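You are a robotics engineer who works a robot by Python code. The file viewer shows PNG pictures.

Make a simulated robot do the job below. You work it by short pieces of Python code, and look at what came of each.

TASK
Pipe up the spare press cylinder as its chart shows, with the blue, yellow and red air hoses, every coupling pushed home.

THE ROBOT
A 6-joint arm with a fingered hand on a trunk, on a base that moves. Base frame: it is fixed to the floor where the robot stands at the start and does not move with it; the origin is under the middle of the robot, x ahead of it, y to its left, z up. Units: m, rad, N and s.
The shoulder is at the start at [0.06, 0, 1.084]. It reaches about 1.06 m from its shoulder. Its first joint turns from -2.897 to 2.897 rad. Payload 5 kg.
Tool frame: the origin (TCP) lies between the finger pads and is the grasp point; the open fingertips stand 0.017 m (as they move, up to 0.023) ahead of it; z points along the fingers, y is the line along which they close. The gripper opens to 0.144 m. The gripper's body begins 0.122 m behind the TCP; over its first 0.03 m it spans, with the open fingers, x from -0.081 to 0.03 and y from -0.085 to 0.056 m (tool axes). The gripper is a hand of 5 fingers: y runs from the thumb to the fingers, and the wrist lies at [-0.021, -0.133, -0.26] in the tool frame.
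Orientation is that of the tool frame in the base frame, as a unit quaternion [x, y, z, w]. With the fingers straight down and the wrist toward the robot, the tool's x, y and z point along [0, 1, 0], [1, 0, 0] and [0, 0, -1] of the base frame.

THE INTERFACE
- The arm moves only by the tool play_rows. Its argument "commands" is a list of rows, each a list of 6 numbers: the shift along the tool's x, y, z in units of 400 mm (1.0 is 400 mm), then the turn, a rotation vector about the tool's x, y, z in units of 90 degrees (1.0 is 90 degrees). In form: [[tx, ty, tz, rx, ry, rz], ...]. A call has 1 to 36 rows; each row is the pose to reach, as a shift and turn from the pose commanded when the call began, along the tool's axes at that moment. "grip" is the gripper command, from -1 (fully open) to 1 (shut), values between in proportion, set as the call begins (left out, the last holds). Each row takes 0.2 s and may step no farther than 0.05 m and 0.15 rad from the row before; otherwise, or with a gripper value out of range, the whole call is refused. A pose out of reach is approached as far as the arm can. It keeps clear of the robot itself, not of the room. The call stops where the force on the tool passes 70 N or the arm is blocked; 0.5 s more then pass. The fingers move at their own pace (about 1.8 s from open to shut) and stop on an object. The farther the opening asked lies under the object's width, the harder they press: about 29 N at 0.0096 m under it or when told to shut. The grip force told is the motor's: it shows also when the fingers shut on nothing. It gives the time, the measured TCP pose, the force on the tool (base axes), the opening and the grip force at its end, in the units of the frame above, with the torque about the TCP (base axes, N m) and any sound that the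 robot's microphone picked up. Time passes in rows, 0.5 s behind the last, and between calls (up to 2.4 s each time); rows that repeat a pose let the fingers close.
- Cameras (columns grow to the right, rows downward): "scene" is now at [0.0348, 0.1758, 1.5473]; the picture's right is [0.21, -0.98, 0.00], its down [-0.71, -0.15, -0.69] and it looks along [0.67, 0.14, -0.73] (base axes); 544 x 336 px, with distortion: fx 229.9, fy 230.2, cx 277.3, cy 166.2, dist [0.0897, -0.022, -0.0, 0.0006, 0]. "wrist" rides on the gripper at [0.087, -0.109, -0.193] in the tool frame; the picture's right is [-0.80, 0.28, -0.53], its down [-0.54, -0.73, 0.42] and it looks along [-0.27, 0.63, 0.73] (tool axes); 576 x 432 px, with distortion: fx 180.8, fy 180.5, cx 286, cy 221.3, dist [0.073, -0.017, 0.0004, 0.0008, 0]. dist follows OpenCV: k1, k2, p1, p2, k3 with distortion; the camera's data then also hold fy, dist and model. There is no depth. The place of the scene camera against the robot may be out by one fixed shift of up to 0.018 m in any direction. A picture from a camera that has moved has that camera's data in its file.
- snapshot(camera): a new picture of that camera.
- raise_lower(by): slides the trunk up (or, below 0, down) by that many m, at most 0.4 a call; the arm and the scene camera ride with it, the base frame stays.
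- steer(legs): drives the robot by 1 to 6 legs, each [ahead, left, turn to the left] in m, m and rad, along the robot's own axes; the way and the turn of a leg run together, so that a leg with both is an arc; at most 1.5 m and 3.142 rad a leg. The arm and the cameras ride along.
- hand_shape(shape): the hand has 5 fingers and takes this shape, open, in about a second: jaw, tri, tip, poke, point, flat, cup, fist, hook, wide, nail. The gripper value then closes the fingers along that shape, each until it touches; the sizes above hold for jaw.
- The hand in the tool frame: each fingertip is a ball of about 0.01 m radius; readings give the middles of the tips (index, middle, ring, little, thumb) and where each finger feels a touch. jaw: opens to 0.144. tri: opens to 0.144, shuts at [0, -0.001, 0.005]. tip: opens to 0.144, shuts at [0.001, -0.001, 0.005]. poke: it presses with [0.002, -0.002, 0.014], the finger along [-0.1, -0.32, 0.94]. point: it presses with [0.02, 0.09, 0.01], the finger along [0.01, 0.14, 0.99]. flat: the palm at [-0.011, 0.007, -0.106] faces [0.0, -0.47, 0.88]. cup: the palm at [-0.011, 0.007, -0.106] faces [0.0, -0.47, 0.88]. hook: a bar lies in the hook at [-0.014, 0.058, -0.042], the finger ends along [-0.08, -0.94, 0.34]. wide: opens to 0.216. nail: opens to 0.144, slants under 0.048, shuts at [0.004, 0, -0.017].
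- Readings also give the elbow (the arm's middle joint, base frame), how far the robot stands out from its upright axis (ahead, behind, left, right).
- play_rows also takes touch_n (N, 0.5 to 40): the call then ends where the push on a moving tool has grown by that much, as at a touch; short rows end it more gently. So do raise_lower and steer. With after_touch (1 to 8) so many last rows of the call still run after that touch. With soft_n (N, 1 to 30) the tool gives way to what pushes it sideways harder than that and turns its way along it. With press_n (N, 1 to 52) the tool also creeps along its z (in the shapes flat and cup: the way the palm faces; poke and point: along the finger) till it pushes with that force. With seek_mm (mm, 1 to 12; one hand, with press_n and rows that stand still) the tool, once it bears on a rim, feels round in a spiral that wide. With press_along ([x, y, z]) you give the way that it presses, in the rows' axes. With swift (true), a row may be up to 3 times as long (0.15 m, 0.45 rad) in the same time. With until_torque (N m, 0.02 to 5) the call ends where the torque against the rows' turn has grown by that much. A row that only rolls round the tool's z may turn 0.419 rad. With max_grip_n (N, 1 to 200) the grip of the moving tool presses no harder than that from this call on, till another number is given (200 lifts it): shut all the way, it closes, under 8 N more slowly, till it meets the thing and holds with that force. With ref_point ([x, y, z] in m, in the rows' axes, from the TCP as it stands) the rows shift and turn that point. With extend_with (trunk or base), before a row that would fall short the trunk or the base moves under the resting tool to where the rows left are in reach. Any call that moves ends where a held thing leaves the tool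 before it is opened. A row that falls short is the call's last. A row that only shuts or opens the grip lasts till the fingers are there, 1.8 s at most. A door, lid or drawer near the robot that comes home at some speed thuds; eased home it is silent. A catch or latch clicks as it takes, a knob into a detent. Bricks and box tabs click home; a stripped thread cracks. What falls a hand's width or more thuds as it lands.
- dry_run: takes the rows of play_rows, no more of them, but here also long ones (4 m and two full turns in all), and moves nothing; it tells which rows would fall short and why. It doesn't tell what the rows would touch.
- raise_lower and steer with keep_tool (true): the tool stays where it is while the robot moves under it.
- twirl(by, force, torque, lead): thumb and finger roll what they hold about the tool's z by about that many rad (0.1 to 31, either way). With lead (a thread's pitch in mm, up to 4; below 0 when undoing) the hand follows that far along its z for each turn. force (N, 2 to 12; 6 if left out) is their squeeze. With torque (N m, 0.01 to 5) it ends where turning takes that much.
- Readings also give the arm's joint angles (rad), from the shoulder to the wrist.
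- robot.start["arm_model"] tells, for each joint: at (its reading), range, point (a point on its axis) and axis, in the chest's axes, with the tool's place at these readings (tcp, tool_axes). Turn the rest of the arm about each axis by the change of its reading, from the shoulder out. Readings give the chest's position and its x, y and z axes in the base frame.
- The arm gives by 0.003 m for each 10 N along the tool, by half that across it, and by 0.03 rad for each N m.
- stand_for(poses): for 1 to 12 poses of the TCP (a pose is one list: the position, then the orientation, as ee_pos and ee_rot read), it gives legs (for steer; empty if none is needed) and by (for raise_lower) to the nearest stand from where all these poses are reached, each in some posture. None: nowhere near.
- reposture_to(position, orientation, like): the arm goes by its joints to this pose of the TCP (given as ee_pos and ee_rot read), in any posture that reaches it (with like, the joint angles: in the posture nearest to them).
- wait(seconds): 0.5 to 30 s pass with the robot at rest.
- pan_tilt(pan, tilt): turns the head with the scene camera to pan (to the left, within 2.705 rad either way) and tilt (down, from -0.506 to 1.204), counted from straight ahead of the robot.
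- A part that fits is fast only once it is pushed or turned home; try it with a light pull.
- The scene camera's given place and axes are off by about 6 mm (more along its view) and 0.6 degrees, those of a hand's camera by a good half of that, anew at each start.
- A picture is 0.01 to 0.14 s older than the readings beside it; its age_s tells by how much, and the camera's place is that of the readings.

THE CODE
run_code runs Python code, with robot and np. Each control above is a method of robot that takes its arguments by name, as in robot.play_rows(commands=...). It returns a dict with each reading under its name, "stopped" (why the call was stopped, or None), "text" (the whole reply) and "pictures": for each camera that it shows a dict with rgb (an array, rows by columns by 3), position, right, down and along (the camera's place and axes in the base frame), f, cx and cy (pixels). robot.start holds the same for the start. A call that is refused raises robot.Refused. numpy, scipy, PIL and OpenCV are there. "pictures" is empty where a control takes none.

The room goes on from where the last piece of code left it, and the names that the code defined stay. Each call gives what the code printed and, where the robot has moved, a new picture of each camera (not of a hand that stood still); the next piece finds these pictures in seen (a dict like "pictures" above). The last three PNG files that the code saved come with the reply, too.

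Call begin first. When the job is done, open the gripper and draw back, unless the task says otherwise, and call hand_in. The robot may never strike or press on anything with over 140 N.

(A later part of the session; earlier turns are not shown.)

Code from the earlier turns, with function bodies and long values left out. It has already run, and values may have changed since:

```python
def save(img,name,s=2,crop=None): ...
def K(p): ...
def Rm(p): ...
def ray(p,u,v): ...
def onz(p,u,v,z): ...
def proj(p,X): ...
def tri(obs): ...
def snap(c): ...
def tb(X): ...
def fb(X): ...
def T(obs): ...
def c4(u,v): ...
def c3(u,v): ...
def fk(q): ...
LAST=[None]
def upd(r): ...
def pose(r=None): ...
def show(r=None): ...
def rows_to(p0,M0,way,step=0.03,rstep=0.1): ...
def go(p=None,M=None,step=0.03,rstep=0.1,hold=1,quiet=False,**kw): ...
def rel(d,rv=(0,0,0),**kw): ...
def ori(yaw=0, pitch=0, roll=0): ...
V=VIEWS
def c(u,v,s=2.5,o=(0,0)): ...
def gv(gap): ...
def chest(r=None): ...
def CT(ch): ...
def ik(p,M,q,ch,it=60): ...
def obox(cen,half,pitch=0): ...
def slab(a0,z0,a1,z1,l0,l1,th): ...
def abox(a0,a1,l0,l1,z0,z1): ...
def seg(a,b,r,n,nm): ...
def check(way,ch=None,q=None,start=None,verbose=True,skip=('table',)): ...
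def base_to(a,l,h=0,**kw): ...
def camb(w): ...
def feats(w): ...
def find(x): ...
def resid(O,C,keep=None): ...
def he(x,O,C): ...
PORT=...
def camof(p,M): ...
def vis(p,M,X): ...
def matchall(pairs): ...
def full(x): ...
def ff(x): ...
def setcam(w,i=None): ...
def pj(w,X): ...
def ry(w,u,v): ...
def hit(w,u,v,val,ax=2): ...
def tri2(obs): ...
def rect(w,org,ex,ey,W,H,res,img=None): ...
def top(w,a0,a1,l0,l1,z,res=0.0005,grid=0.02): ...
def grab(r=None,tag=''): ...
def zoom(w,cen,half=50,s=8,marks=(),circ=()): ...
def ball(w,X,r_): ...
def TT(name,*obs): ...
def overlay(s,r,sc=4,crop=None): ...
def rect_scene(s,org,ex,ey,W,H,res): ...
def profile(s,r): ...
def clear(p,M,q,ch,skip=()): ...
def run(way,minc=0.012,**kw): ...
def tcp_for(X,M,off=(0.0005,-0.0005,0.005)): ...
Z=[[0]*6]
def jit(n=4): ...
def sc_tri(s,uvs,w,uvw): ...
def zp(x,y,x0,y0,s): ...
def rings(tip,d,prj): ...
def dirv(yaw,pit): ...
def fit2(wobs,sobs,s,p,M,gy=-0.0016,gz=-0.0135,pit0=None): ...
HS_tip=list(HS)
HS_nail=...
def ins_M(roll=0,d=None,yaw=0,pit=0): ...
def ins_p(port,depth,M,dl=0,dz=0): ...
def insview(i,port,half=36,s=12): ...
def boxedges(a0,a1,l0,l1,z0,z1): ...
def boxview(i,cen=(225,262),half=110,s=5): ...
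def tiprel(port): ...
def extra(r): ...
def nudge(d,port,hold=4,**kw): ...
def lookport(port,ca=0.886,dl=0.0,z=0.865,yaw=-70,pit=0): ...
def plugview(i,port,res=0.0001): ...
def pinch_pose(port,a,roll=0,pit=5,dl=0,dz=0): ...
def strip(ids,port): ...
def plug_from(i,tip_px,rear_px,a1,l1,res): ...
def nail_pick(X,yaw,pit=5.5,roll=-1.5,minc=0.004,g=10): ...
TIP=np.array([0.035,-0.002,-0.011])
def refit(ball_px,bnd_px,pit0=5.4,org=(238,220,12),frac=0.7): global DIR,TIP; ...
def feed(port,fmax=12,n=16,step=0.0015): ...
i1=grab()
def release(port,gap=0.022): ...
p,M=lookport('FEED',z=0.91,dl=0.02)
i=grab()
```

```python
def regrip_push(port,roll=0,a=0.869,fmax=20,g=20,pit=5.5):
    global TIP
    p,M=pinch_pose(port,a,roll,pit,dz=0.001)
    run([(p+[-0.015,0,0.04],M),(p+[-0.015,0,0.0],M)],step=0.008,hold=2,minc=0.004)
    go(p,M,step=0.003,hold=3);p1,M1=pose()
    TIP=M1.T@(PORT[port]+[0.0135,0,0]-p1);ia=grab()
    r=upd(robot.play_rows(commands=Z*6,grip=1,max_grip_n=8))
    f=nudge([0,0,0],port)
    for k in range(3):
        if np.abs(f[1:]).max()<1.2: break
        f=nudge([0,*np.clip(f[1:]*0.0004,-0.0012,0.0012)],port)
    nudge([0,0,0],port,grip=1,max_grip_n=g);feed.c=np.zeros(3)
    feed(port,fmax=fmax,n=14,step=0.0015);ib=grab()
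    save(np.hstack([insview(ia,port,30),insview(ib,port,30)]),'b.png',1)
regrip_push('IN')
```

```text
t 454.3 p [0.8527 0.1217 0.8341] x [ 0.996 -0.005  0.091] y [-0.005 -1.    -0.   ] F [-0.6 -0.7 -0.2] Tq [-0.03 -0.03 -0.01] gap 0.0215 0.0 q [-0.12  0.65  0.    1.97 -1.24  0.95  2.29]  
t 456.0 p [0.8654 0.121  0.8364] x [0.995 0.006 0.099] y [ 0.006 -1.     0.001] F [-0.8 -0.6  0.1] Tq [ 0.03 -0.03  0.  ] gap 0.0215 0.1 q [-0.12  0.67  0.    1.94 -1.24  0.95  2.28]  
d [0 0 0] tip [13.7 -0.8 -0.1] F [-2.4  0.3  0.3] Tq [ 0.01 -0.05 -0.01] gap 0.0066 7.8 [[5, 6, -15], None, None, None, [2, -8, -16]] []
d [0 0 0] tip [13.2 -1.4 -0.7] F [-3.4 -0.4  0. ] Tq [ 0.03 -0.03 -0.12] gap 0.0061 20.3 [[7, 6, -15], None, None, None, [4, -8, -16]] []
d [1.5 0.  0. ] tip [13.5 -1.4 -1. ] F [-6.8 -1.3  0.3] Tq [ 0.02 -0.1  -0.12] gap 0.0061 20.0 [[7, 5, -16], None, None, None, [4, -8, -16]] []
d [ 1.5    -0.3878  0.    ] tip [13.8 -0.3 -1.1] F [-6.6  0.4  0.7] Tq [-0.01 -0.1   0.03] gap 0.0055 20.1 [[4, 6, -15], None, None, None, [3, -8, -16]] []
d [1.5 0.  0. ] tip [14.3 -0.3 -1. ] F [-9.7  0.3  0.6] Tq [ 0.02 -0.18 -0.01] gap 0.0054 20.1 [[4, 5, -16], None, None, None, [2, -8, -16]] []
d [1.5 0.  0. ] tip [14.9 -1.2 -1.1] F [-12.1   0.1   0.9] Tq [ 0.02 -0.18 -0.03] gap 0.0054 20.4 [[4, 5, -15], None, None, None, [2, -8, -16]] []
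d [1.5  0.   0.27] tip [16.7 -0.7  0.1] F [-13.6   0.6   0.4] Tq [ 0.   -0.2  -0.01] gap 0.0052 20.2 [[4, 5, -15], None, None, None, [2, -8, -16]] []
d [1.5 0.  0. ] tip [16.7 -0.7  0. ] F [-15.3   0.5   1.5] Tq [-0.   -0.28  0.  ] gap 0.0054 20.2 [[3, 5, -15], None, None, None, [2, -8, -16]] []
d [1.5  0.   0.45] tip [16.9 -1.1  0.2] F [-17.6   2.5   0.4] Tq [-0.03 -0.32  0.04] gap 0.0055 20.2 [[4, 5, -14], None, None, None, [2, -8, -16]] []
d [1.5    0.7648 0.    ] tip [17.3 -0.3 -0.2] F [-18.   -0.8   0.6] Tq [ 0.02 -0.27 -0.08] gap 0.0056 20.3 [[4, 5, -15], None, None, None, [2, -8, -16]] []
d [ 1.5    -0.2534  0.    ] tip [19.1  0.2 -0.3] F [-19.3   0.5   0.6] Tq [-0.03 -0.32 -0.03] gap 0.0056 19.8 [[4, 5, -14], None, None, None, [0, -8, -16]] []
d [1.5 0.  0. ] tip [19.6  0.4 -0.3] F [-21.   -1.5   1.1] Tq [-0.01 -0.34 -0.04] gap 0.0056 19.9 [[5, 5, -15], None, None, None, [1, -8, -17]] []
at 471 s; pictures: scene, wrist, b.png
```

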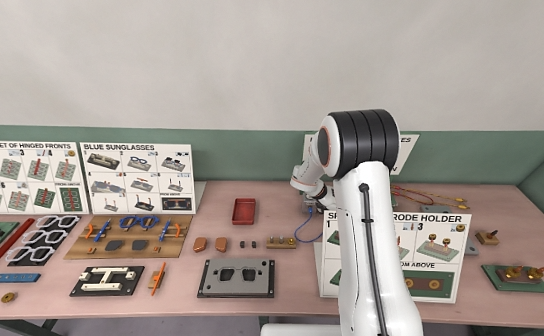

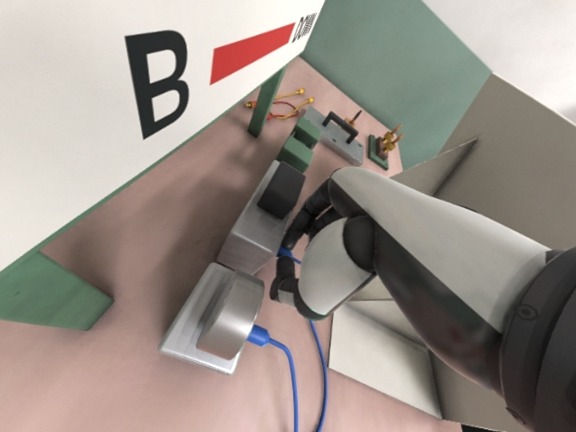

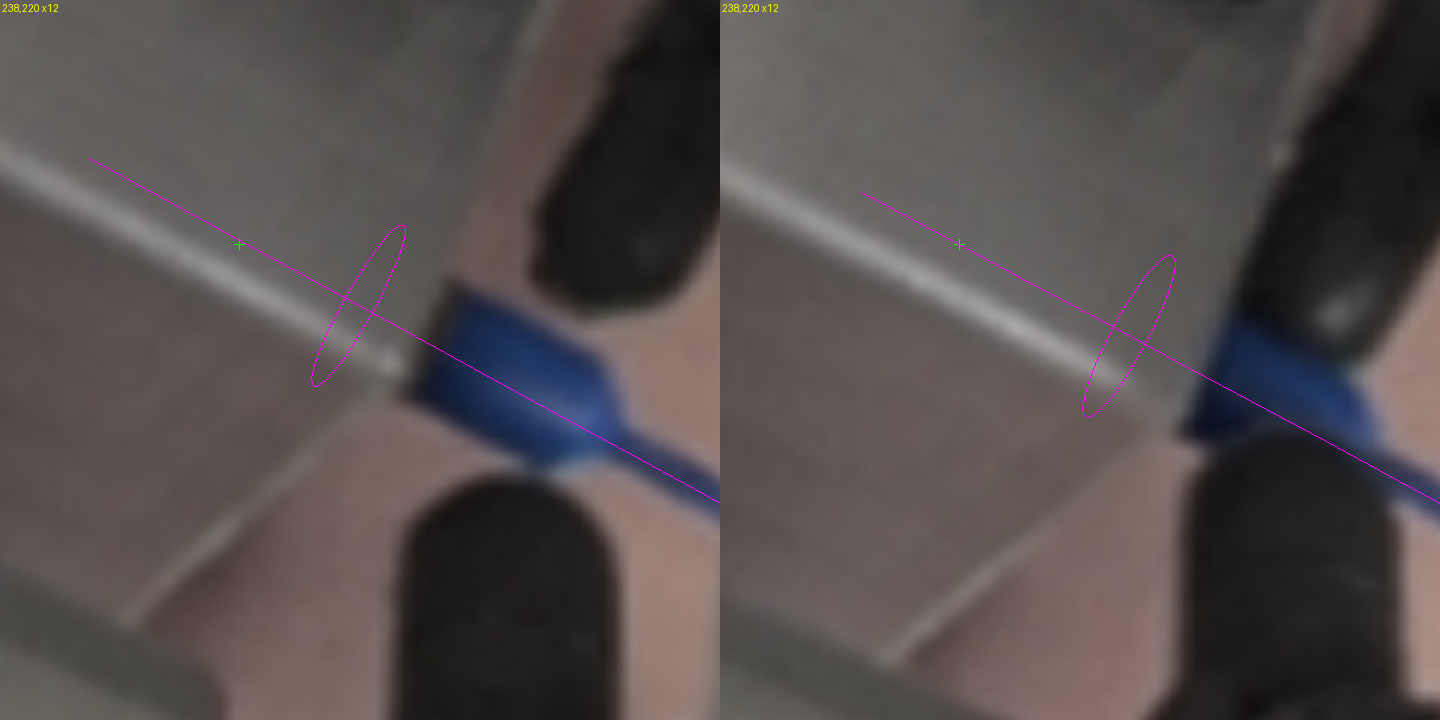

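```python
def release(port,gap=0.022):
    f=nudge([0,0,0],port,hold=3)
    for k in range(8):
        f=nudge([-min(0.005,max(0.001,-f[0]*0.0004)),0,0],port,hold=3,grip=1,max_grip_n=float(max(10,-f[0]*0.8)))
        if f[0]>-4: break
    r=upd(robot.play_rows(commands=Z*4,grip=gv(gap)));show()
release('IN')
rel([-0.008,0,0.0],step=0.004);rel([-0.008,0,0.045],step=0.008)
p,M=lookport('FEED',z=0.90,dl=-0.04)
run([(p+[0,0.03,0.01],ori(-80)),(p,M)],step=0.01,hold=3);i=grab();print(V[i]['o'])
save(np.hstack([plugview(i,'FEED'),plugview(i,'IN')]),'a.png',1.5)
```

```text
d [0 0 0] tip [19.6  0.4 -0.3] F [-20.5  -1.1   1.1] Tq [-0.01 -0.35 -0.07] gap 0.0056 20.2 [[4, 5, -15], None, None, None, [0, -8, -17]] []
d [-5.  0.  0.] tip [19.2  0.5  0.1] F [-12.6  -2.1  -0.4] Tq [ 0.01 -0.23 -0.07] gap 0.0053 16.6 [[6, 5, -14], None, None, None, [0, -9, -17]] []
d [-5.  0.  0.] tip [18.9  0.1 -0.2] F [-3.1 -1.2  0.2] Tq [ 0.01 -0.04 -0.03] gap 0.0057 10.3 [[5, 5, -14], None, None, None, [1, -8, -16]] []
t 477.5 p [0.871  0.1219 0.8362] x [0.995 0.004 0.1  ] y [ 0.004 -1.     0.004] F [-0.4  0.1 -0.2] Tq [ 0.01 -0.01  0.03] gap 0.0224 0.0 q [-0.12  0.68  0.    1.92 -1.24  0.96  2.26]  
t 478.2 p [0.8632 0.1223 0.8378] x [0.995 0.004 0.098] y [ 0.004 -1.     0.003] F [-0.1  0.1 -0.7] Tq [ 0.    0.   -0.02] gap 0.0224 0.1 q [-0.12  0.66  0.    1.95 -1.24  0.95  2.28]  
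t 479.9 p [0.8551 0.1211 0.8816] x [0.995 0.004 0.099] y [ 0.004 -1.     0.001] F [ 0.4  0.1 -0.3] Tq [-0.01 -0.   -0.02] gap 0.0224 0.0 q [-0.12  0.55  0.    1.99 -1.2   1.    2.19]  
t 483.5 p [0.8452 0.036  0.9012] x [0.938 0.346 0.001] y [ 0.346 -0.938  0.003] F [ 0.8 -0.2 -0.7] Tq [-0.01  0.03  0.  ] gap 0.0224 0.1 q [ 0.09  0.44  0.    2.09 -1.35  0.74  1.91]  
[0.8853 0.1679 1.0949]
at 484 s; pictures: scene, wrist, a.png
```

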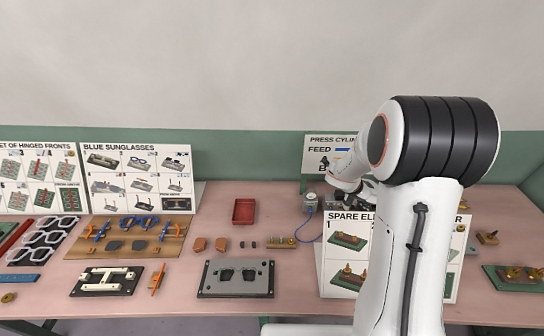

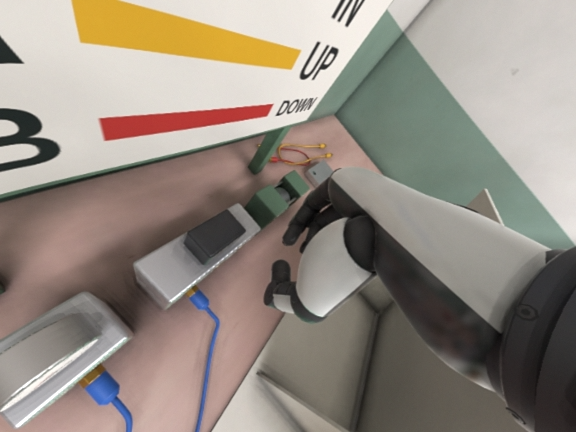

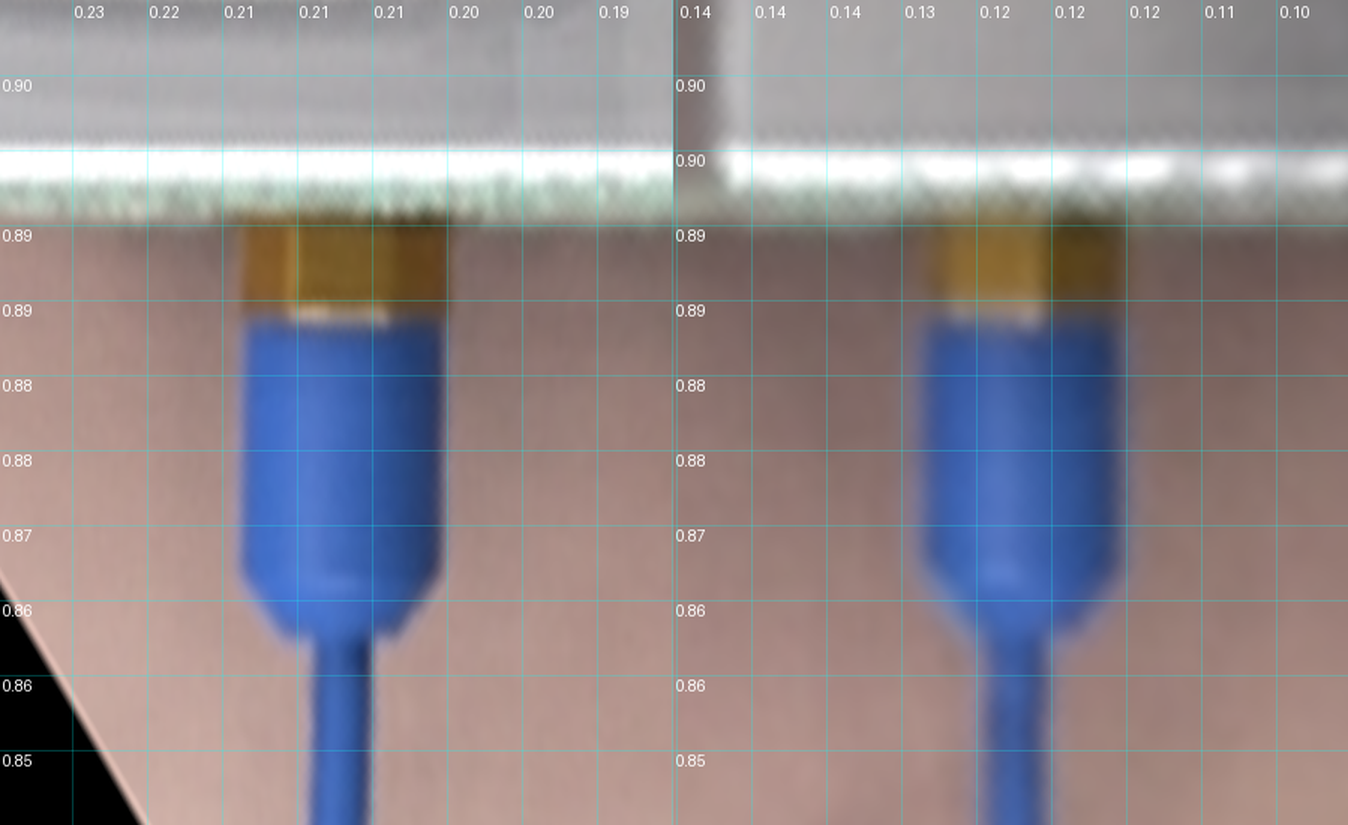

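```python
run([([0.85,0.03,1.0],ori(-70)),([0.85,0.02,1.17],ori(-60)),([0.82,0.0,1.2],ori(0))],step=0.025)
HS=HS_tip
qn=np.array(LAST[0]['joint angles'])
for ch in ([0.2,-0.2,1.173,0],[0.12,-0.1,1.173,0],[0.2,-0.25,1.02,0],[0.2,-0.1,1.05,0]):
    s0=(np.array([0.85,-0.42,1.15]),ori(0));q,e=ik(*s0,qn,ch);print(ch)
    check([([0.94,-0.447,0.817],ori(-8,-3)),([0.91,-0.54,0.825],ori(-50,0)),([0.85,-0.58,0.817],ori(-85,0))],ch,q,s0)
```

```text
t 490.4 p [0.8191 0.001  1.201 ] x [-0.004  1.     0.002] y [ 1.     0.004 -0.001] F [0.1 0.4 0.3] Tq [-0.01 -0.01  0.01] gap 0.0224 0.0 q [ 0.55 -0.08  0.    1.91  0.21  0.92 -1.02]  
[0.2, -0.2, 1.173, 0]
[ 0.94  -0.447  0.817] err 0.000 q [ 0.41  0.89  0.    1.54  1.01  0.16 -1.33] min|q6| 0.16 worst [(0.045, 'plate', 'thumb'), (0.08, 'pegb', 'thumb')] end [(0.045, 'plate', 'thumb'), (0.08, 'pegb', 'thumb')]
[ 0.91  -0.54   0.825] err 0.000 q [ 0.43  0.89  0.    1.52 -1.19  0.34  1.37] min|q6| 0.06 worst [(0.052, 'plate', 'thumb'), (0.077, 'pegb', 'thumb')] end [(0.073, 'pegb', 'thumb'), (0.086, 'peg', 'thumb')]
[ 0.85  -0.58   0.817] err 0.000 q [ 0.42  0.93  0.    1.48 -1.22  0.77  1.68] min|q6| 0.40 worst [(0.061, 'pegb', 'thumb'), (0.078, 'peg', 'thumb')] end [(0.064, 'pegb', 'thumb'), (0.08, 'peg', 'thumb')]
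[0.12, -0.1, 1.173, 0]
[ 0.94  -0.447  0.817] err 0.000 q [ 0.49  1.2   0.    0.93  0.31  0.48 -0.84] min|q6| 0.48 worst [(0.045, 'plate', 'thumb'), (0.08, 'pegb', 'thumb')] end [(0.045, 'plate', 'thumb'), (0.08, 'pegb', 'thumb')]
[ 0.91  -0.54   0.825] err 0.000 q [ 0.51  1.22  0.    0.88 -0.62  0.55  0.59] min|q6| 0.40 worst [(0.052, 'plate', 'thumb'), (0.077, 'pegb', 'thumb')] end [(0.073, 'pegb', 'thumb'), (0.086, 'peg', 'thumb')]
[ 0.85  -0.58   0.817] err 0.000 q [ 0.5   1.27  0.    0.81 -1.01  0.96  1.19] min|q6| 0.59 worst [(0.061, 'pegb', 'thumb'), (0.078, 'peg', 'thumb')] end [(0.064, 'pegb', 'thumb'), (0.08, 'peg', 'thumb')]
[0.2, -0.25, 1.02, 0]
[ 0.94  -0.447  0.817] err 0.000 q [ 0.33  0.58  0.    1.64  0.17  0.33 -0.51] min|q6| 0.33 worst [(0.045, 'plate', 'thumb'), (0.08, 'pegb', 'thumb')] end [(0.045, 'plate', 'thumb'), (0.08, 'pegb', 'thumb')]
[ 0.91  -0.54   0.825] err 0.000 q [ 0.35  0.59  0.    1.61 -0.86  0.55  0.95] min|q6| 0.31 worst [(0.052, 'plate', 'thumb'), (0.077, 'pegb', 'thumb')] end [(0.073, 'pegb', 'thumb'), (0.086, 'peg', 'thumb')]
[ 0.85  -0.58   0.817] err 0.000 q [ 0.34  0.62  0.    1.58 -1.09  0.97  1.42] min|q6| 0.60 worst [(0.061, 'pegb', 'thumb'), (0.078, 'peg', 'thumb')] end [(0.064, 'pegb', 'thumb'), (0.08, 'peg', 'thumb')]
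[0.2, -0.1, 1.05, 0]
[ 0.94  -0.447  0.817] err 0.000 q [ 0.55  0.79  0.    1.37  0.4   0.48 -0.97] min|q6| 0.48 worst [(0.045, 'plate', 'thumb'), (0.08, 'pegb', 'thumb')] end [(0.045, 'plate', 'thumb'), (0.08, 'pegb', 'thumb')]
[ 0.91  -0.54   0.825] err 0.000 q [ 0.57  0.8   0.    1.32 -0.57  0.5   0.53] min|q6| 0.39 worst [(0.052, 'plate', 'thumb'), (0.077, 'pegb', 'thumb')] end [(0.073, 'pegb', 'thumb'), (0.086, 'peg', 'thumb')]
[ 0.85  -0.58   0.817] err 0.000 q [ 0.56  0.83  0.    1.29 -1.01  0.88  1.2 ] min|q6| 0.54 worst [(0.061, 'pegb', 'thumb'), (0.078, 'peg', 'thumb')] end [(0.064, 'pegb', 'thumb'), (0.08, 'peg', 'thumb')]
at 490 s; pictures: scene, wrist
```

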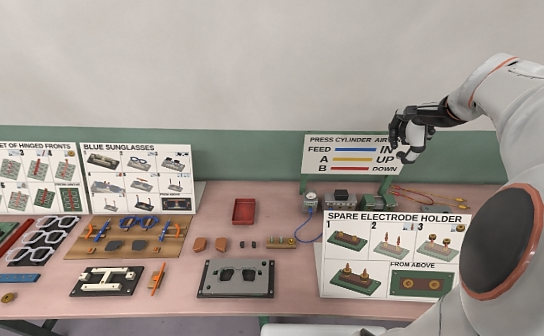

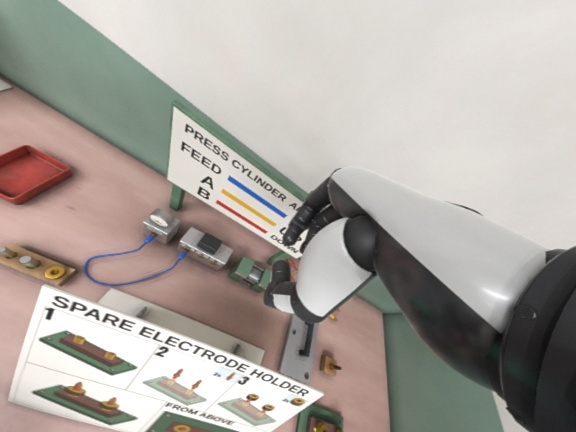

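```python
base_to(0.13,-0.13)
r=upd(robot.hand_shape(shape='tip'));HS=HS_tip
run([([0.85,-0.42,1.15],ori(0)),([0.93,-0.44,0.9],ori(-8,0))],step=0.025,hold=3,grip=gv(0.02),max_grip_n=20);i=grab()
robot.pan_tilt(pan=-0.5,tilt=0.8)
save(top(V[i],0.88,1.08,-0.52,-0.16,0.8065,0.00025,0.01),'a.png',1)
```

```text
base [ 0.1307 -0.128   1.1722  0.0031]
t 492.7 p [ 0.6849 -0.3186  1.2022] x [-0.004  1.     0.002] y [ 1.     0.004 -0.001] F [-0.2  0.8 -0.8] Tq [0.01 0.02 0.  ] gap 0.0224 0.0 q [ 0.55 -0.08  0.    1.91  0.21  0.92 -1.02]  
t 499.9 p [ 0.932  -0.4383  0.9025] x [ 0.146  0.989 -0.001] y [ 0.989 -0.146  0.003] F [-0.6 -0.9 -0.3] Tq [ 0.01  0.01 -0.02] gap 0.0195 0.0 q [ 0.48  0.95  0.    1.19  0.36  0.5  -0.84]
at 501 s; pictures: scene, wrist, a.png
```

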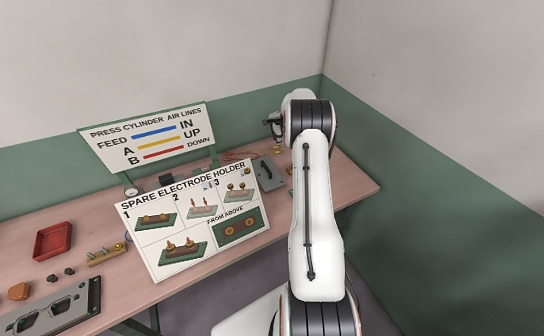

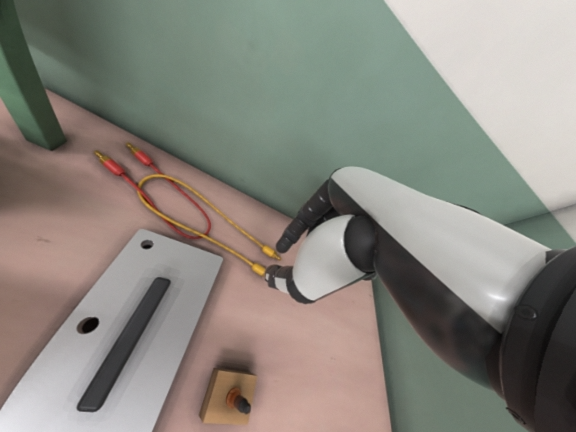

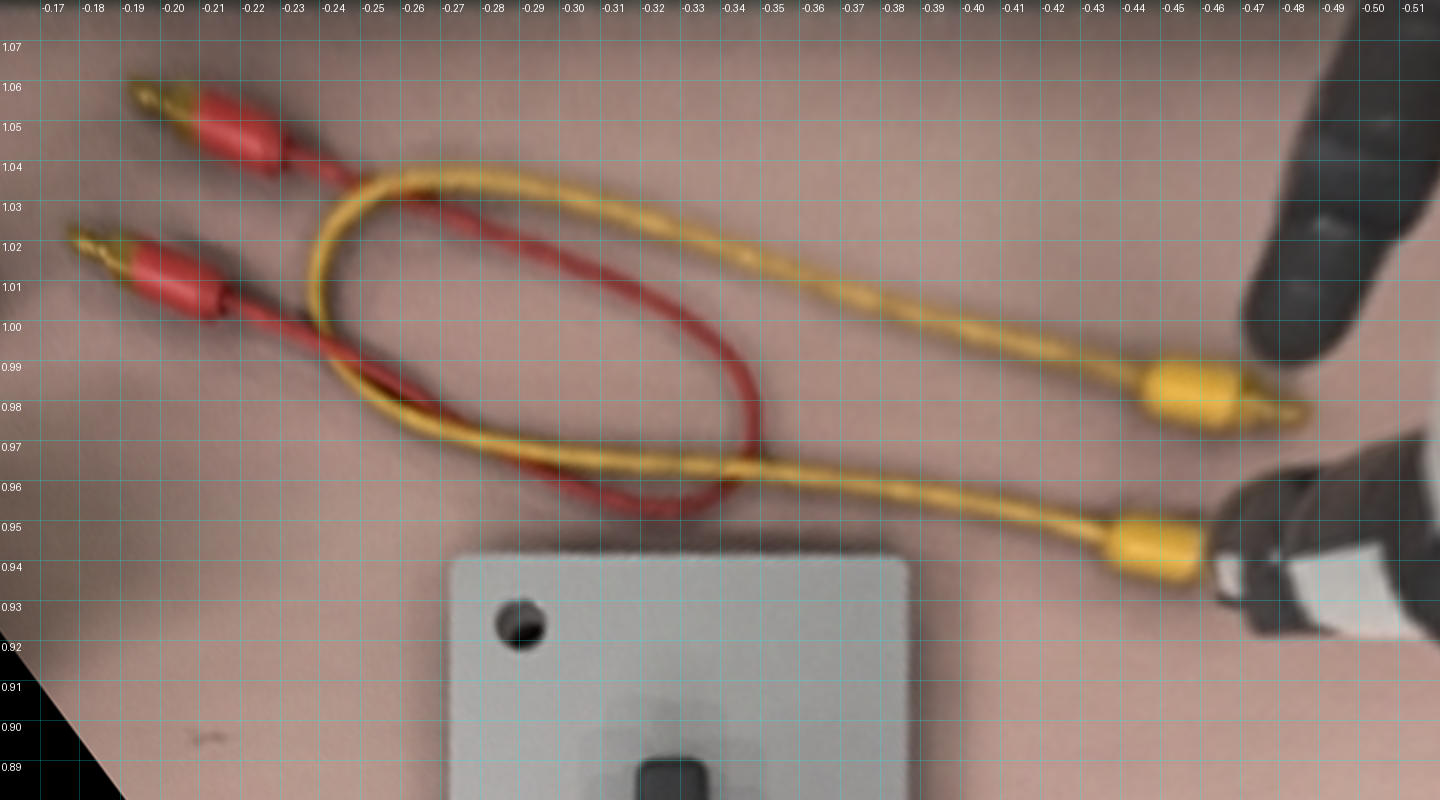

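```python
def tip_pick(X,yaw,pit=0):
    M=ori(yaw,pit,0);pg=tcp_for(X,M,(0.001,-0.0005,0.0107))
    run([(pg+[0,0,0.05],M),(pg+[0,0,0.02],M)],step=0.015,hold=2,minc=0.004);i0=grab()
    r=go(pg+[0,0,-0.004],M,step=0.002,hold=0,touch_n=2.2)
    if pose()[0][2]>0.8215: raise RuntimeError('early touch')
    r=upd(robot.play_rows(commands=Z*3,press_n=3));i1=grab()
    r=upd(robot.play_rows(commands=Z*8,press_n=3,grip=1,max_grip_n=5));show();i2=grab()
    r=rel([0,0,0.007],step=0.003);i3=grab()
    save(np.hstack([zoom(V[i],(274,260),22,9) for i in (i0,i1,i2,i3)]),'a.png',1)
tip_pick([0.9425,-0.449,0.8065],-8)
```

```text
t 503.4 p [ 0.9425 -0.4496  0.8368] x [0.135 0.991 0.002] y [ 0.991 -0.135 -0.001] F [ 0.2 -1.3  0.5] Tq [-0.01 -0.01  0.02] gap 0.0195 0.1 q [ 0.49  1.1   0.    1.06  0.42  0.48 -0.91]  
t 506.4 p [ 0.9442 -0.4513  0.8181] x [ 0.146  0.989 -0.003] y [ 0.989 -0.146  0.004] F [0.4 0.  1.4] Tq [-0.    0.01  0.02] gap 0.0202 0.1 q [ 0.49  1.14  0.    1.05  0.46  0.44 -0.92] STOP stopped in row 12: the force on the tool changed by as much as was asked; the commanded pose now lies on the row's line, as far along as the tool got
   > touch: [-, -, -, -, [0.0049, -0.0262, 0.0174]]
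t 509.1 p [ 0.9445 -0.4497  0.8187] x [ 0.146  0.989 -0.003] y [ 0.989 -0.146  0.004] F [-1.   0.1  3.8] Tq [ 0.01  0.09 -0.01] gap 0.0045 5.0 q [ 0.49  1.14  0.    1.06  0.46  0.44 -0.92]  
   > touch: [[0.0022, 0.0063, 0.0085], -, -, -, [-0.0013, -0.0091, 0.0107]]
t 510.2 p [ 0.9431 -0.4499  0.8233] x [ 0.146  0.989 -0.002] y [ 0.989 -0.146  0.005] F [ 0.4 -1.   0.3] Tq [ 0.01 -0.04 -0.03] gap 0.0046 4.8 q [ 0.49  1.12  0.    1.07  0.46  0.44 -0.92]  
   > touch: [[0.0014, 0.0054, 0.0091], -, -, -, [-0.0002, -0.0063, 0.0083]]
at 510 s; pictures: scene, wrist, a.png
```

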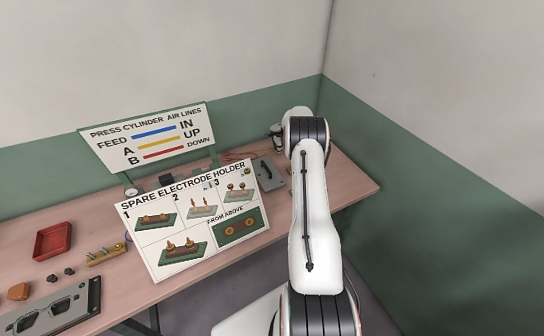

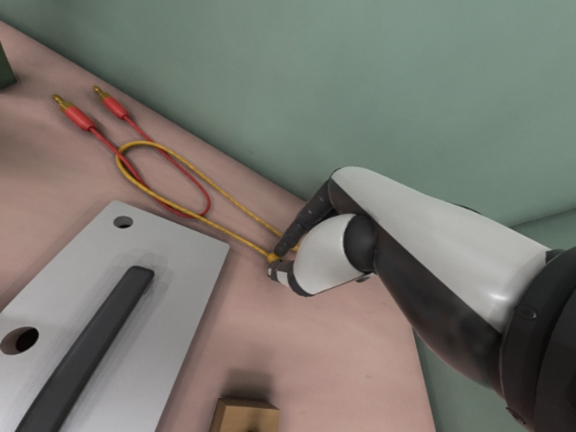

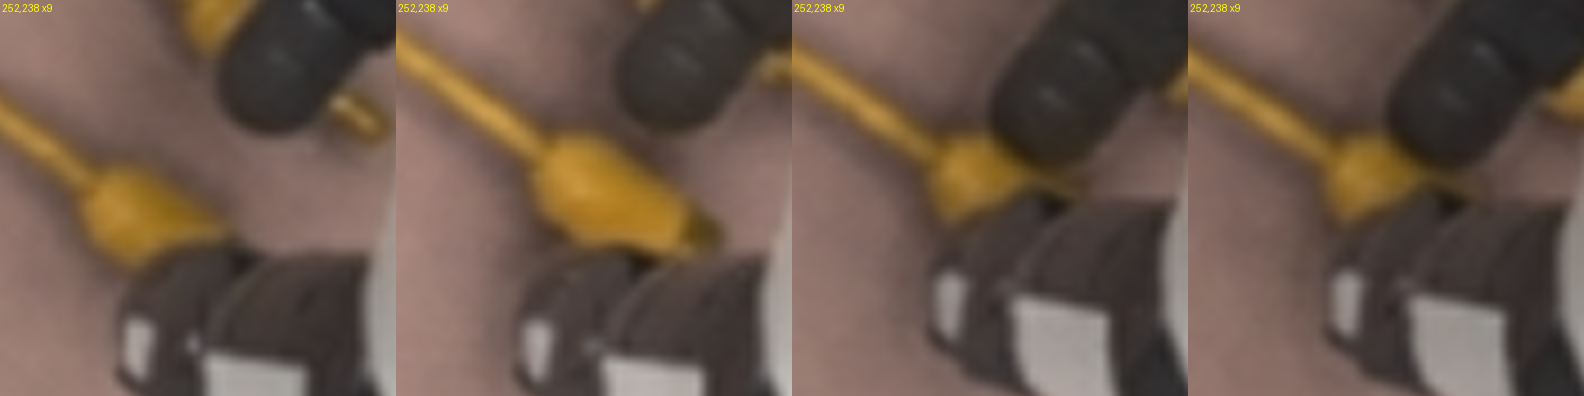

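```python
run([([0.935,-0.50,0.826],ori(-20)),([0.915,-0.545,0.826],ori(-45)),([0.885,-0.57,0.826],ori(-70)),([0.85,-0.575,0.825],ori(-92))],step=0.008,rstep=0.05)
def put_down():
    p,_=pose();r=go([p[0],p[1],p[2]-0.014],step=0.002,hold=0,touch_n=1.8)
    r=upd(robot.play_rows(commands=Z*4,grip=gv(0.024)));show()
    rel([0,0,0.07],step=0.015)
put_down();i=grab()
run([([0.85,-0.52,1.05],ori(-60)),([0.85,-0.45,1.1],ori(20))],step=0.025,hold=2);i=grab()
save(top(V[i],0.76,1.09,-0.66,-0.16,0.8065,0.00035,0.02),'a.png',1)
```

```text
t 519.0 p [ 0.8512 -0.5747  0.8242] x [ 0.999 -0.036 -0.003] y [-0.036 -0.999  0.001] F [-0.   0.3 -1.2] Tq [-0.02 -0.01  0.02] gap 0.0046 5.2 q [ 0.46  1.19  0.    0.93 -1.07  1.04  1.35]  
   > touch: [[0.0007, 0.0055, 0.009], -, -, -, [0.0001, -0.0068, 0.0092]]
t 520.5 p [ 0.8504 -0.5751  0.8188] x [ 0.999 -0.036 -0.002] y [-0.036 -0.999 -0.001] F [0.2 0.6 0.9] Tq [ 0.   -0.03  0.  ] gap 0.0046 5.1 q [ 0.46  1.2   0.    0.93 -1.07  1.04  1.35] STOP stopped in row 5: the force on the tool changed by as much as was asked; the commanded pose now lies on the row's line, as far along as the tool got
   > touch: [[0.0013, 0.0063, 0.0101], -, -, -, [0.0003, -0.0061, 0.0084]]
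t 522.5 p [ 0.8503 -0.5752  0.8185] x [ 0.999 -0.036 -0.002] y [-0.036 -0.999 -0.001] F [-0.1 -0.1  0. ] Tq [-0.01 -0.01 -0.03] gap 0.027 0.0 q [ 0.46  1.2   0.    0.93 -1.07  1.04  1.35]  
t 524.0 p [ 0.8504 -0.575   0.8882] x [ 0.999 -0.036 -0.002] y [-0.036 -0.999 -0.001] F [ 0.3  0.  -0.2] Tq [ 0.    0.   -0.02] gap 0.027 0.1 q [ 0.46  1.08  0.    0.97 -1.05  1.1   1.26]  
t 529.5 p [ 0.8504 -0.4497  1.097 ] x [-0.342  0.94   0.   ] y [0.94  0.342 0.   ] F [1.1 0.3 0.8] Tq [-0.01 -0.01 -0.01] gap 0.027 0.1 q [ 0.63  0.69  0.    1.13  0.3   1.19 -1.55]
at 530 s; pictures: scene, wrist, a.png
```

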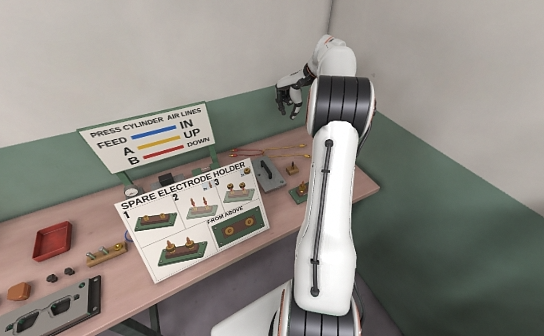

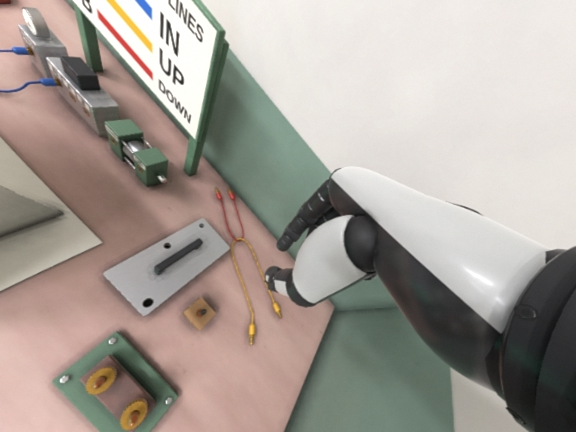

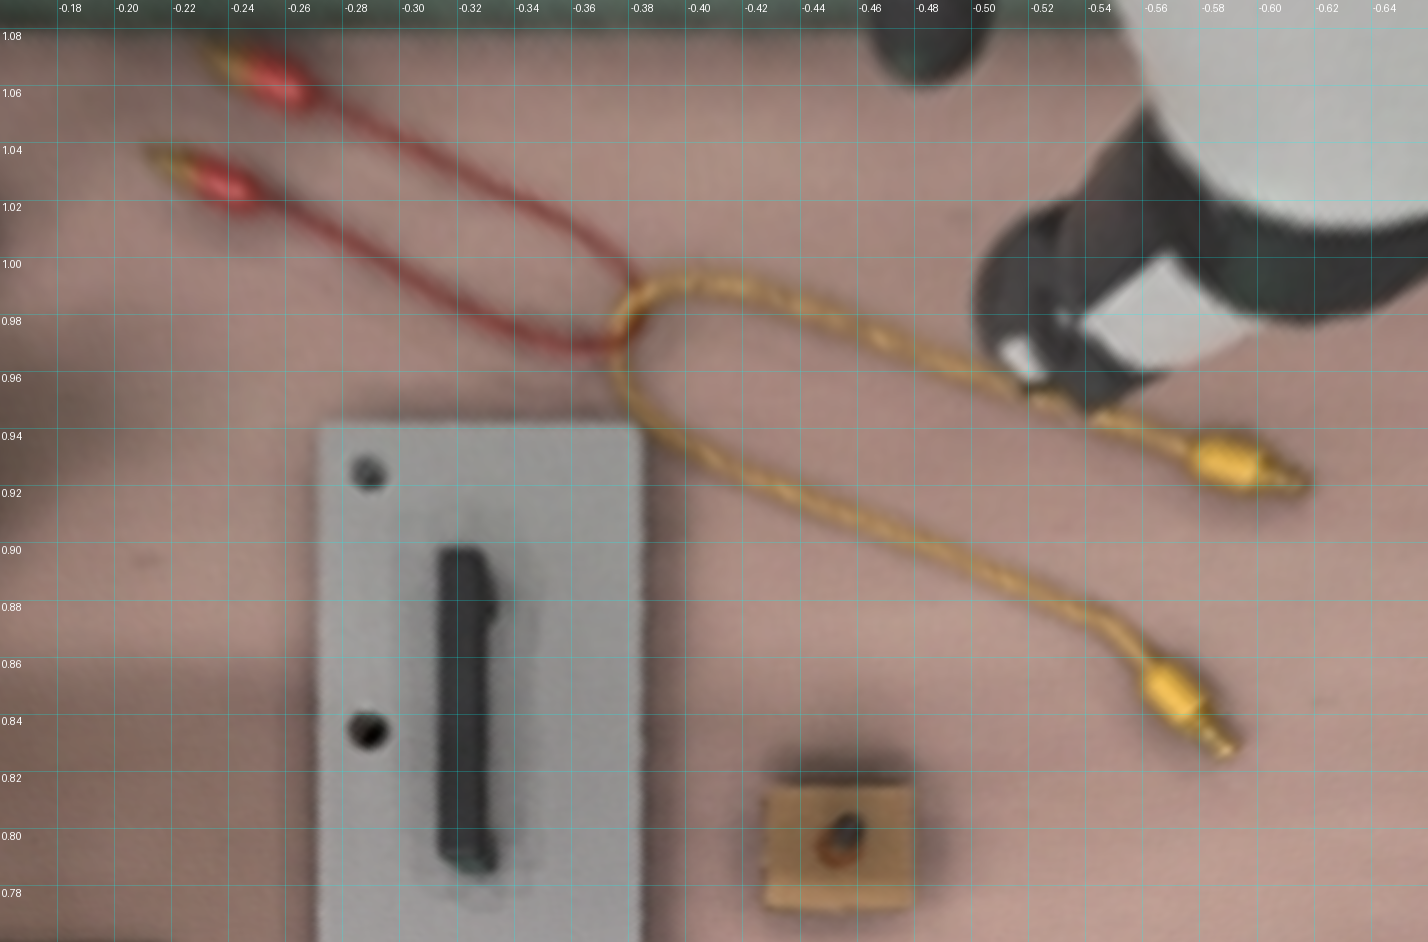

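```python
HS=HS_nail;qn=np.array(LAST[0]['joint angles'])
for ch in ([0.27,-0.3,1.173,0],[0.29,-0.42,1.173,0],[0.29,-0.42,1.05,0]):
    s0=(np.array([0.85,-0.45,1.1]),ori(20));q,e=ik(*s0,qn,ch);print(ch)
    check([([0.85,-0.57,1.0],ori(90,5)),([0.85,-0.57,0.9],ori(110,5)),([0.85,-0.57,0.794],ori(120,5)),([0.85,-0.57,0.794],ori(134,5))],ch,q,s0)
HS=HS_tip
save(zoom(V[i],(240,240),25,16),'a.png',1)
```

```text
[0.27, -0.3, 1.173, 0]
[ 0.85 -0.57  1.  ] err 0.000 q [ 0.62  0.88  0.    1.06 -0.22  2.04 -2.92] min|q6| 0.95 worst [(0.01, 'rwall', 'wrist'), (0.129, 'wall', 'wrist')] end [(0.01, 'rwall', 'wrist'), (0.129, 'wall', 'wrist')]
[ 0.85 -0.57  0.9 ] err 0.063 q [ 0.56  1.08  0.    0.94 -0.38  2.07 -3.  ] min|q6| 2.06 worst [(0.014, 'rwall', 'wrist'), (0.118, 'wall', 'wrist')] end [(0.034, 'rwall', 'wrist'), (0.086, 'wall', 'wrist')]
[ 0.85  -0.57   0.794] err 0.095 q [ 0.52  1.3   0.    0.82 -0.42  2.   -3.  ] min|q6| 2.00 worst [(0.036, 'pegb', 'index1'), (0.048, 'rwall', 'cam')] end [(0.036, 'pegb', 'index1'), (0.048, 'rwall', 'cam')]
[ 0.85  -0.57   0.794] err 0.153 q [ 0.47  1.3   0.    0.81 -0.56  2.06 -3.  ] min|q6| 2.03 worst [(0.038, 'pegb', 'index1'), (0.049, 'rwall', 'cam')] end [(0.045, 'pegb', 'index1'), (0.048, 'wall', 'wrist')]
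[0.29, -0.42, 1.173, 0]
[ 0.85 -0.57  1.  ] err 0.000 q [ 0.48  0.64  0.    1.47 -0.01  1.75 -2.74] min|q6| 0.76 worst [(0.01, 'rwall', 'wrist'), (0.129, 'wall', 'wrist')] end [(0.01, 'rwall', 'wrist'), (0.129, 'wall', 'wrist')]
[ 0.85 -0.57  0.9 ] err 0.001 q [ 0.42  0.86  0.    1.37 -0.14  1.76 -3.  ] min|q6| 1.75 worst [(0.014, 'rwall', 'wrist'), (0.118, 'wall', 'wrist')] end [(0.033, 'rwall', 'wrist'), (0.086, 'wall', 'wrist')]
[ 0.85  -0.57   0.794] err 0.032 q [ 0.38  1.07  0.    1.26 -0.18  1.66 -3.  ] min|q6| 1.66 worst [(0.036, 'rwall', 'wrist'), (0.076, 'peg', 'index1')] end [(0.036, 'pegb', 'index1'), (0.048, 'rwall', 'cam')]
[ 0.85  -0.57   0.794] err 0.082 q [ 0.33  1.09  0.    1.22 -0.32  1.74 -3.  ] min|q6| 1.69 worst [(0.038, 'pegb', 'index1'), (0.049, 'rwall', 'cam')] end [(0.045, 'pegb', 'index1'), (0.049, 'wall', 'wrist')]
[0.29, -0.42, 1.05, 0]
[ 0.85 -0.57  1.  ] err 0.000 q [ 0.48  0.52  0.    1.34 -0.16  2.05 -2.76] min|q6| 1.06 worst [(0.01, 'rwall', 'wrist'), (0.129, 'wall', 'wrist')] end [(0.01, 'rwall', 'wrist'), (0.129, 'wall', 'wrist')]
[ 0.85 -0.57  0.9 ] err 0.017 q [ 0.42  0.69  0.    1.33 -0.28  2.03 -3.  ] min|q6| 2.03 worst [(0.014, 'rwall', 'wrist'), (0.118, 'wall', 'wrist')] end [(0.033, 'rwall', 'wrist'), (0.086, 'wall', 'wrist')]
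[ 0.85  -0.57   0.794] err 0.045 q [ 0.38  0.85  0.    1.32 -0.27  1.87 -3.  ] min|q6| 1.87 worst [(0.036, 'rwall', 'wrist'), (0.076, 'peg', 'index1')] end [(0.036, 'pegb', 'index1'), (0.048, 'rwall', 'cam')]
[ 0.85  -0.57   0.794] err 0.103 q [ 0.33  0.87  0.    1.28 -0.42  1.96 -3.  ] min|q6| 1.90 worst [(0.038, 'pegb', 'index1'), (0.049, 'rwall', 'cam')] end [(0.045, 'pegb', 'index1'), (0.049, 'wall', 'wrist')]
at 530 s; pictures: a.png
```

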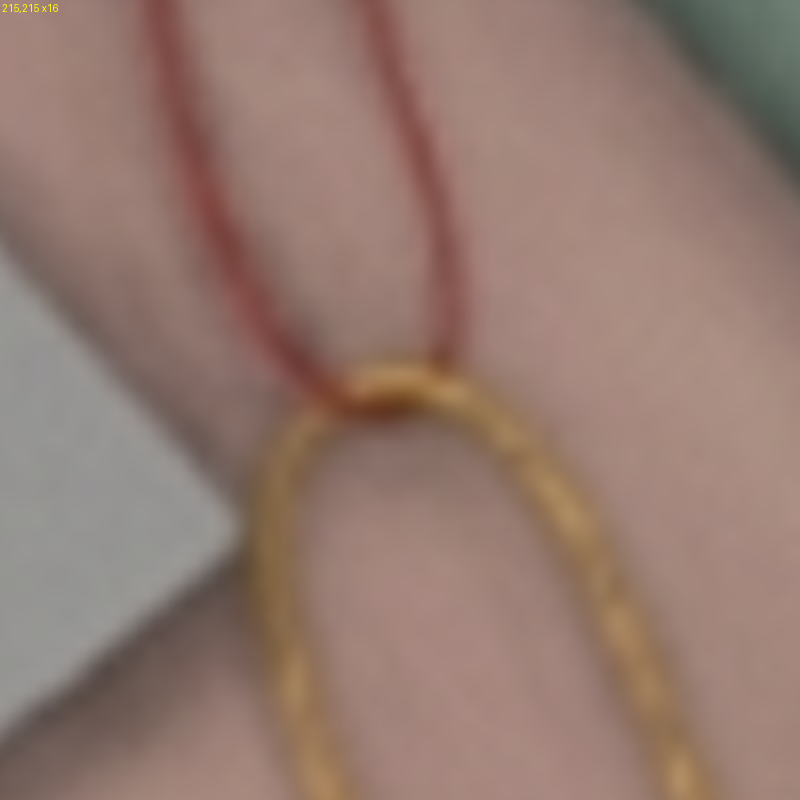

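```python
HS=HS_nail;qn=np.array(LAST[0]['joint angles'])
for ch in ([0.27,-0.15,1.173,0],[0.25,-0.1,1.173,0],[0.27,-0.25,1.173,0]):
    s0=(np.array([0.85,-0.45,1.1]),ori(0));q,e=ik(*s0,qn,ch);print(ch)
    check([([0.927,-0.589,0.794],ori(-13)),([0.94,-0.55,0.9],ori(-10)),([0.97,-0.44,1.0],ori(0)),([0.98,-0.42,1.2],ori(0)),([0.97,-0.44,1.37],ori(0)),([0.98,-0.66,1.1],ori(0)),([0.92,-0.68,0.95],ori(-40)),([0.8,-0.67,0.8],ori(-70))],ch,q,s0)
```

```text
[0.27, -0.15, 1.173, 0]
[ 0.927 -0.589  0.794] err 0.000 q [ 0.75  1.02  0.    1.37  0.96  0.41 -1.56] min|q6| 0.41 worst [(0.083, 'wall', 'index1'), (0.1, 'rwall', 'knuck')] end [(0.083, 'wall', 'index1'), (0.1, 'rwall', 'knuck')]
[ 0.94 -0.55  0.9 ] err 0.000 q [ 0.7   0.79  0.    1.47  0.7   0.49 -1.33] min|q6| 0.42 worst [(0.07, 'wall', 'index1'), (0.128, 'peg', 'thumb')] end [(0.07, 'wall', 'index1'), (0.128, 'peg', 'thumb')]
[ 0.97 -0.44  1.  ] err 0.000 q [ 0.55  0.58  0.    1.55  0.51  0.62 -1.21] min|q6| 0.50 worst [(0.041, 'wall', 'index1'), (0.189, 'peg', 'thumb')] end [(0.041, 'wall', 'index1'), (0.189, 'peg', 'thumb')]
[ 0.98 -0.42  1.2 ] err 0.000 q [ 0.51  0.43  0.    1.29  0.11  1.04 -0.96] min|q6| 0.65 worst [(0.031, 'wall', 'index1'), (0.252, 'air', 'index')] end [(0.031, 'wall', 'index1'), (0.252, 'air', 'index')]
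[ 0.97 -0.44  1.37] err 0.000 q [ 0.55  0.57  0.    0.64 -0.16  1.64 -1.01] min|q6| 1.10 worst [(0.032, 'wall', 'index1'), (0.26, 'air', 'index')] end [(0.041, 'wall', 'index1'), (0.252, 'rwall', 'wrist')]
[ 0.98 -0.66  1.1 ] err 0.000 q [ 0.8   1.11  0.    0.4   0.08  1.41 -1.28] min|q6| 1.35 worst [(0.031, 'wall', 'index1'), (0.032, 'rwall', 'wrist')] end [(0.031, 'wall', 'index1'), (0.032, 'rwall', 'wrist')]
[ 0.92 -0.68  0.95] err 0.000 q [ 0.77  0.83  0.    1.27 -0.01  0.46 -0.28] min|q6| 0.46 worst [(0.011, 'rwall', 'knuck'), (0.099, 'wall', 'index1')] end [(0.011, 'rwall', 'knuck'), (0.099, 'wall', 'index1')]
[ 0.8  -0.67  0.8 ] err 0.000 q [ 0.78  0.88  0.    1.63 -1.53  0.3   1.73] min|q6| 0.24 worst [(0.013, 'rwall', 'knuck'), (0.114, 'wall', 'index1')] end [(0.038, 'rwall', 'index1'), (0.111, 'holder', 'flange')]
[0.25, -0.1, 1.173, 0]
[ 0.927 -0.589  0.794] err 0.000 q [ 0.78  1.14  0.    1.11  0.69  0.52 -1.36] min|q6| 0.52 worst [(0.083, 'wall', 'index1'), (0.1, 'rwall', 'knuck')] end [(0.083, 'wall', 'index1'), (0.1, 'rwall', 'knuck')]
[ 0.94 -0.55  0.9 ] err 0.000 q [ 0.74  0.92  0.    1.24  0.55  0.6  -1.25] min|q6| 0.53 worst [(0.07, 'wall', 'index1'), (0.128, 'peg', 'thumb')] end [(0.07, 'wall', 'index1'), (0.128, 'peg', 'thumb')]
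[ 0.97 -0.44  1.  ] err 0.000 q [ 0.6   0.7   0.    1.36  0.44  0.72 -1.22] min|q6| 0.61 worst [(0.041, 'wall', 'index1'), (0.189, 'peg', 'thumb')] end [(0.041, 'wall', 'index1'), (0.189, 'peg', 'thumb')]
[ 0.98 -0.42  1.2 ] err 0.000 q [ 0.57  0.57  0.    1.07  0.09  1.14 -1.01] min|q6| 0.76 worst [(0.031, 'wall', 'index1'), (0.252, 'air', 'index')] end [(0.031, 'wall', 'index1'), (0.252, 'air', 'index')]
[ 0.97 -0.44  1.37] err 0.018 q [ 0.6   0.88  0.    0.13 -0.26  1.9  -1.1 ] min|q6| 1.21 worst [(0.032, 'wall', 'index1'), (0.26, 'air', 'index')] end [(0.041, 'wall', 'index1'), (0.238, 'el', 'upper')]
[ 0.98 -0.66  1.1 ] err 0.041 q [ 0.82  1.28  0.    0.12  0.02  1.51 -1.27] min|q6| 1.51 worst [(0.031, 'wall', 'index1'), (0.033, 'rwall', 'palm')] end [(0.031, 'wall', 'index1'), (0.033, 'rwall', 'palm')]
[ 0.92 -0.68  0.95] err 0.755 q [ 0.95  2.04  0.    0.03 -1.38  2.86 -2.17] min|q6| 1.37 worst [(-0.05, 'holder', 'fore'), (0.016, 'rwall', 'knuck')] end [(-0.032, 'holder', 'fore'), (0.011, 'rwall', 'knuck')]
[ 0.8  -0.67  0.8 ] err 0.749 q [ 0.99  2.06  0.    0.03 -1.58  2.86 -1.78] min|q6| 2.86 worst [(-0.031, 'holder', 'fore'), (0.038, 'rwall', 'index1')] end [(-0.031, 'holder', 'fore'), (0.038, 'rwall', 'index1')]
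[0.27, -0.25, 1.173, 0]
[ 0.927 -0.589  0.794] err 0.000 q [ 0.62  0.89  0.    1.64  1.47  0.27 -1.92] min|q6| 0.27 worst [(0.083, 'wall', 'index1'), (0.1, 'rwall', 'knuck')] end [(0.083, 'wall', 'index1'), (0.1, 'rwall', 'knuck')]
[ 0.94 -0.55  0.9 ] err 0.000 q [ 0.56  0.66  0.    1.71  0.9   0.32 -1.35] min|q6| 0.27 worst [(0.07, 'wall', 'index1'), (0.128, 'peg', 'thumb')] end [(0.07, 'wall', 'index1'), (0.128, 'peg', 'thumb')]
[ 0.97 -0.44  1.  ] err 0.000 q [ 0.39  0.47  0.    1.73  0.51  0.47 -1.03] min|q6| 0.33 worst [(0.041, 'wall', 'index1'), (0.189, 'peg', 'thumb')] end [(0.041, 'wall', 'index1'), (0.189, 'peg', 'thumb')]
[ 0.98 -0.42  1.2 ] err 0.000 q [ 0.35  0.3   0.    1.47  0.06  0.92 -0.74] min|q6| 0.50 worst [(0.031, 'wall', 'index1'), (0.252, 'air', 'index')] end [(0.031, 'wall', 'index1'), (0.252, 'air', 'index')]
[ 0.97 -0.44  1.37] err 0.000 q [ 0.39  0.36  0.    0.96 -0.17  1.45 -0.82] min|q6| 0.98 worst [(0.032, 'wall', 'index1'), (0.26, 'air', 'index')] end [(0.041, 'wall', 'index1'), (0.252, 'rwall', 'wrist')]
[ 0.98 -0.66  1.1 ] err 0.000 q [ 0.7   0.73  0.    1.06  0.24  1.05 -1.21] min|q6| 1.05 worst [(0.031, 'wall', 'index1'), (0.032, 'rwall', 'wrist')] end [(0.031, 'wall', 'index1'), (0.032, 'rwall', 'wrist')]
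[ 0.92 -0.68  0.95] err 0.000 q [ 0.65  0.66  0.    1.57 -0.19  0.31  0.06] min|q6| 0.31 worst [(0.011, 'rwall', 'knuck'), (0.099, 'wall', 'index1')] end [(0.011, 'rwall', 'knuck'), (0.099, 'wall', 'index1')]
[ 0.8  -0.67  0.8 ] err 0.000 q [ 0.64  0.77  0.    1.87 -1.84  0.4   2.14] min|q6| 0.22 worst [(0.013, 'rwall', 'knuck'), (0.114, 'wall', 'index1')] end [(0.038, 'rwall', 'index1'), (0.111, 'holder', 'flange')]
at 530 s; pictures: none, as the robot has not moved
```

```python
base_to(0.27,-0.19,keep_tool=True)
r=upd(robot.hand_shape(shape='nail'));HS=HS_nail
run([([0.9,-0.6,0.92],ori(-13))],step=0.025,hold=3,grip=gv(0.024),max_grip_n=20);i=grab()
save(top(V[i],0.80,1.0,-0.66,-0.42,0.8065,0.0002,0.01),'a.png',1)
```

```text
base [ 0.2716 -0.1873  1.1732  0.0011]
t 533.0 p [ 0.8514 -0.4501  1.0978] x [-0.338  0.941 -0.001] y [0.941 0.338 0.002] F [-0.3 -0.3  0.1] Tq [0.01 0.01 0.  ] gap 0.027 0.0 q [ 0.69  0.26  0.    1.78  0.45  1.03 -1.71]  
t 537.0 p [ 0.899  -0.5975  0.9183] x [ 0.228  0.974 -0.001] y [ 0.974 -0.228 -0.002] F [-1.1  0.3 -0.4] Tq [ 0.03  0.04 -0.03] gap 0.0245 0.1 q [ 0.75  0.68  0.    1.61  0.75  0.46 -1.36]
at 537 s; pictures: scene, wrist, a.png
```

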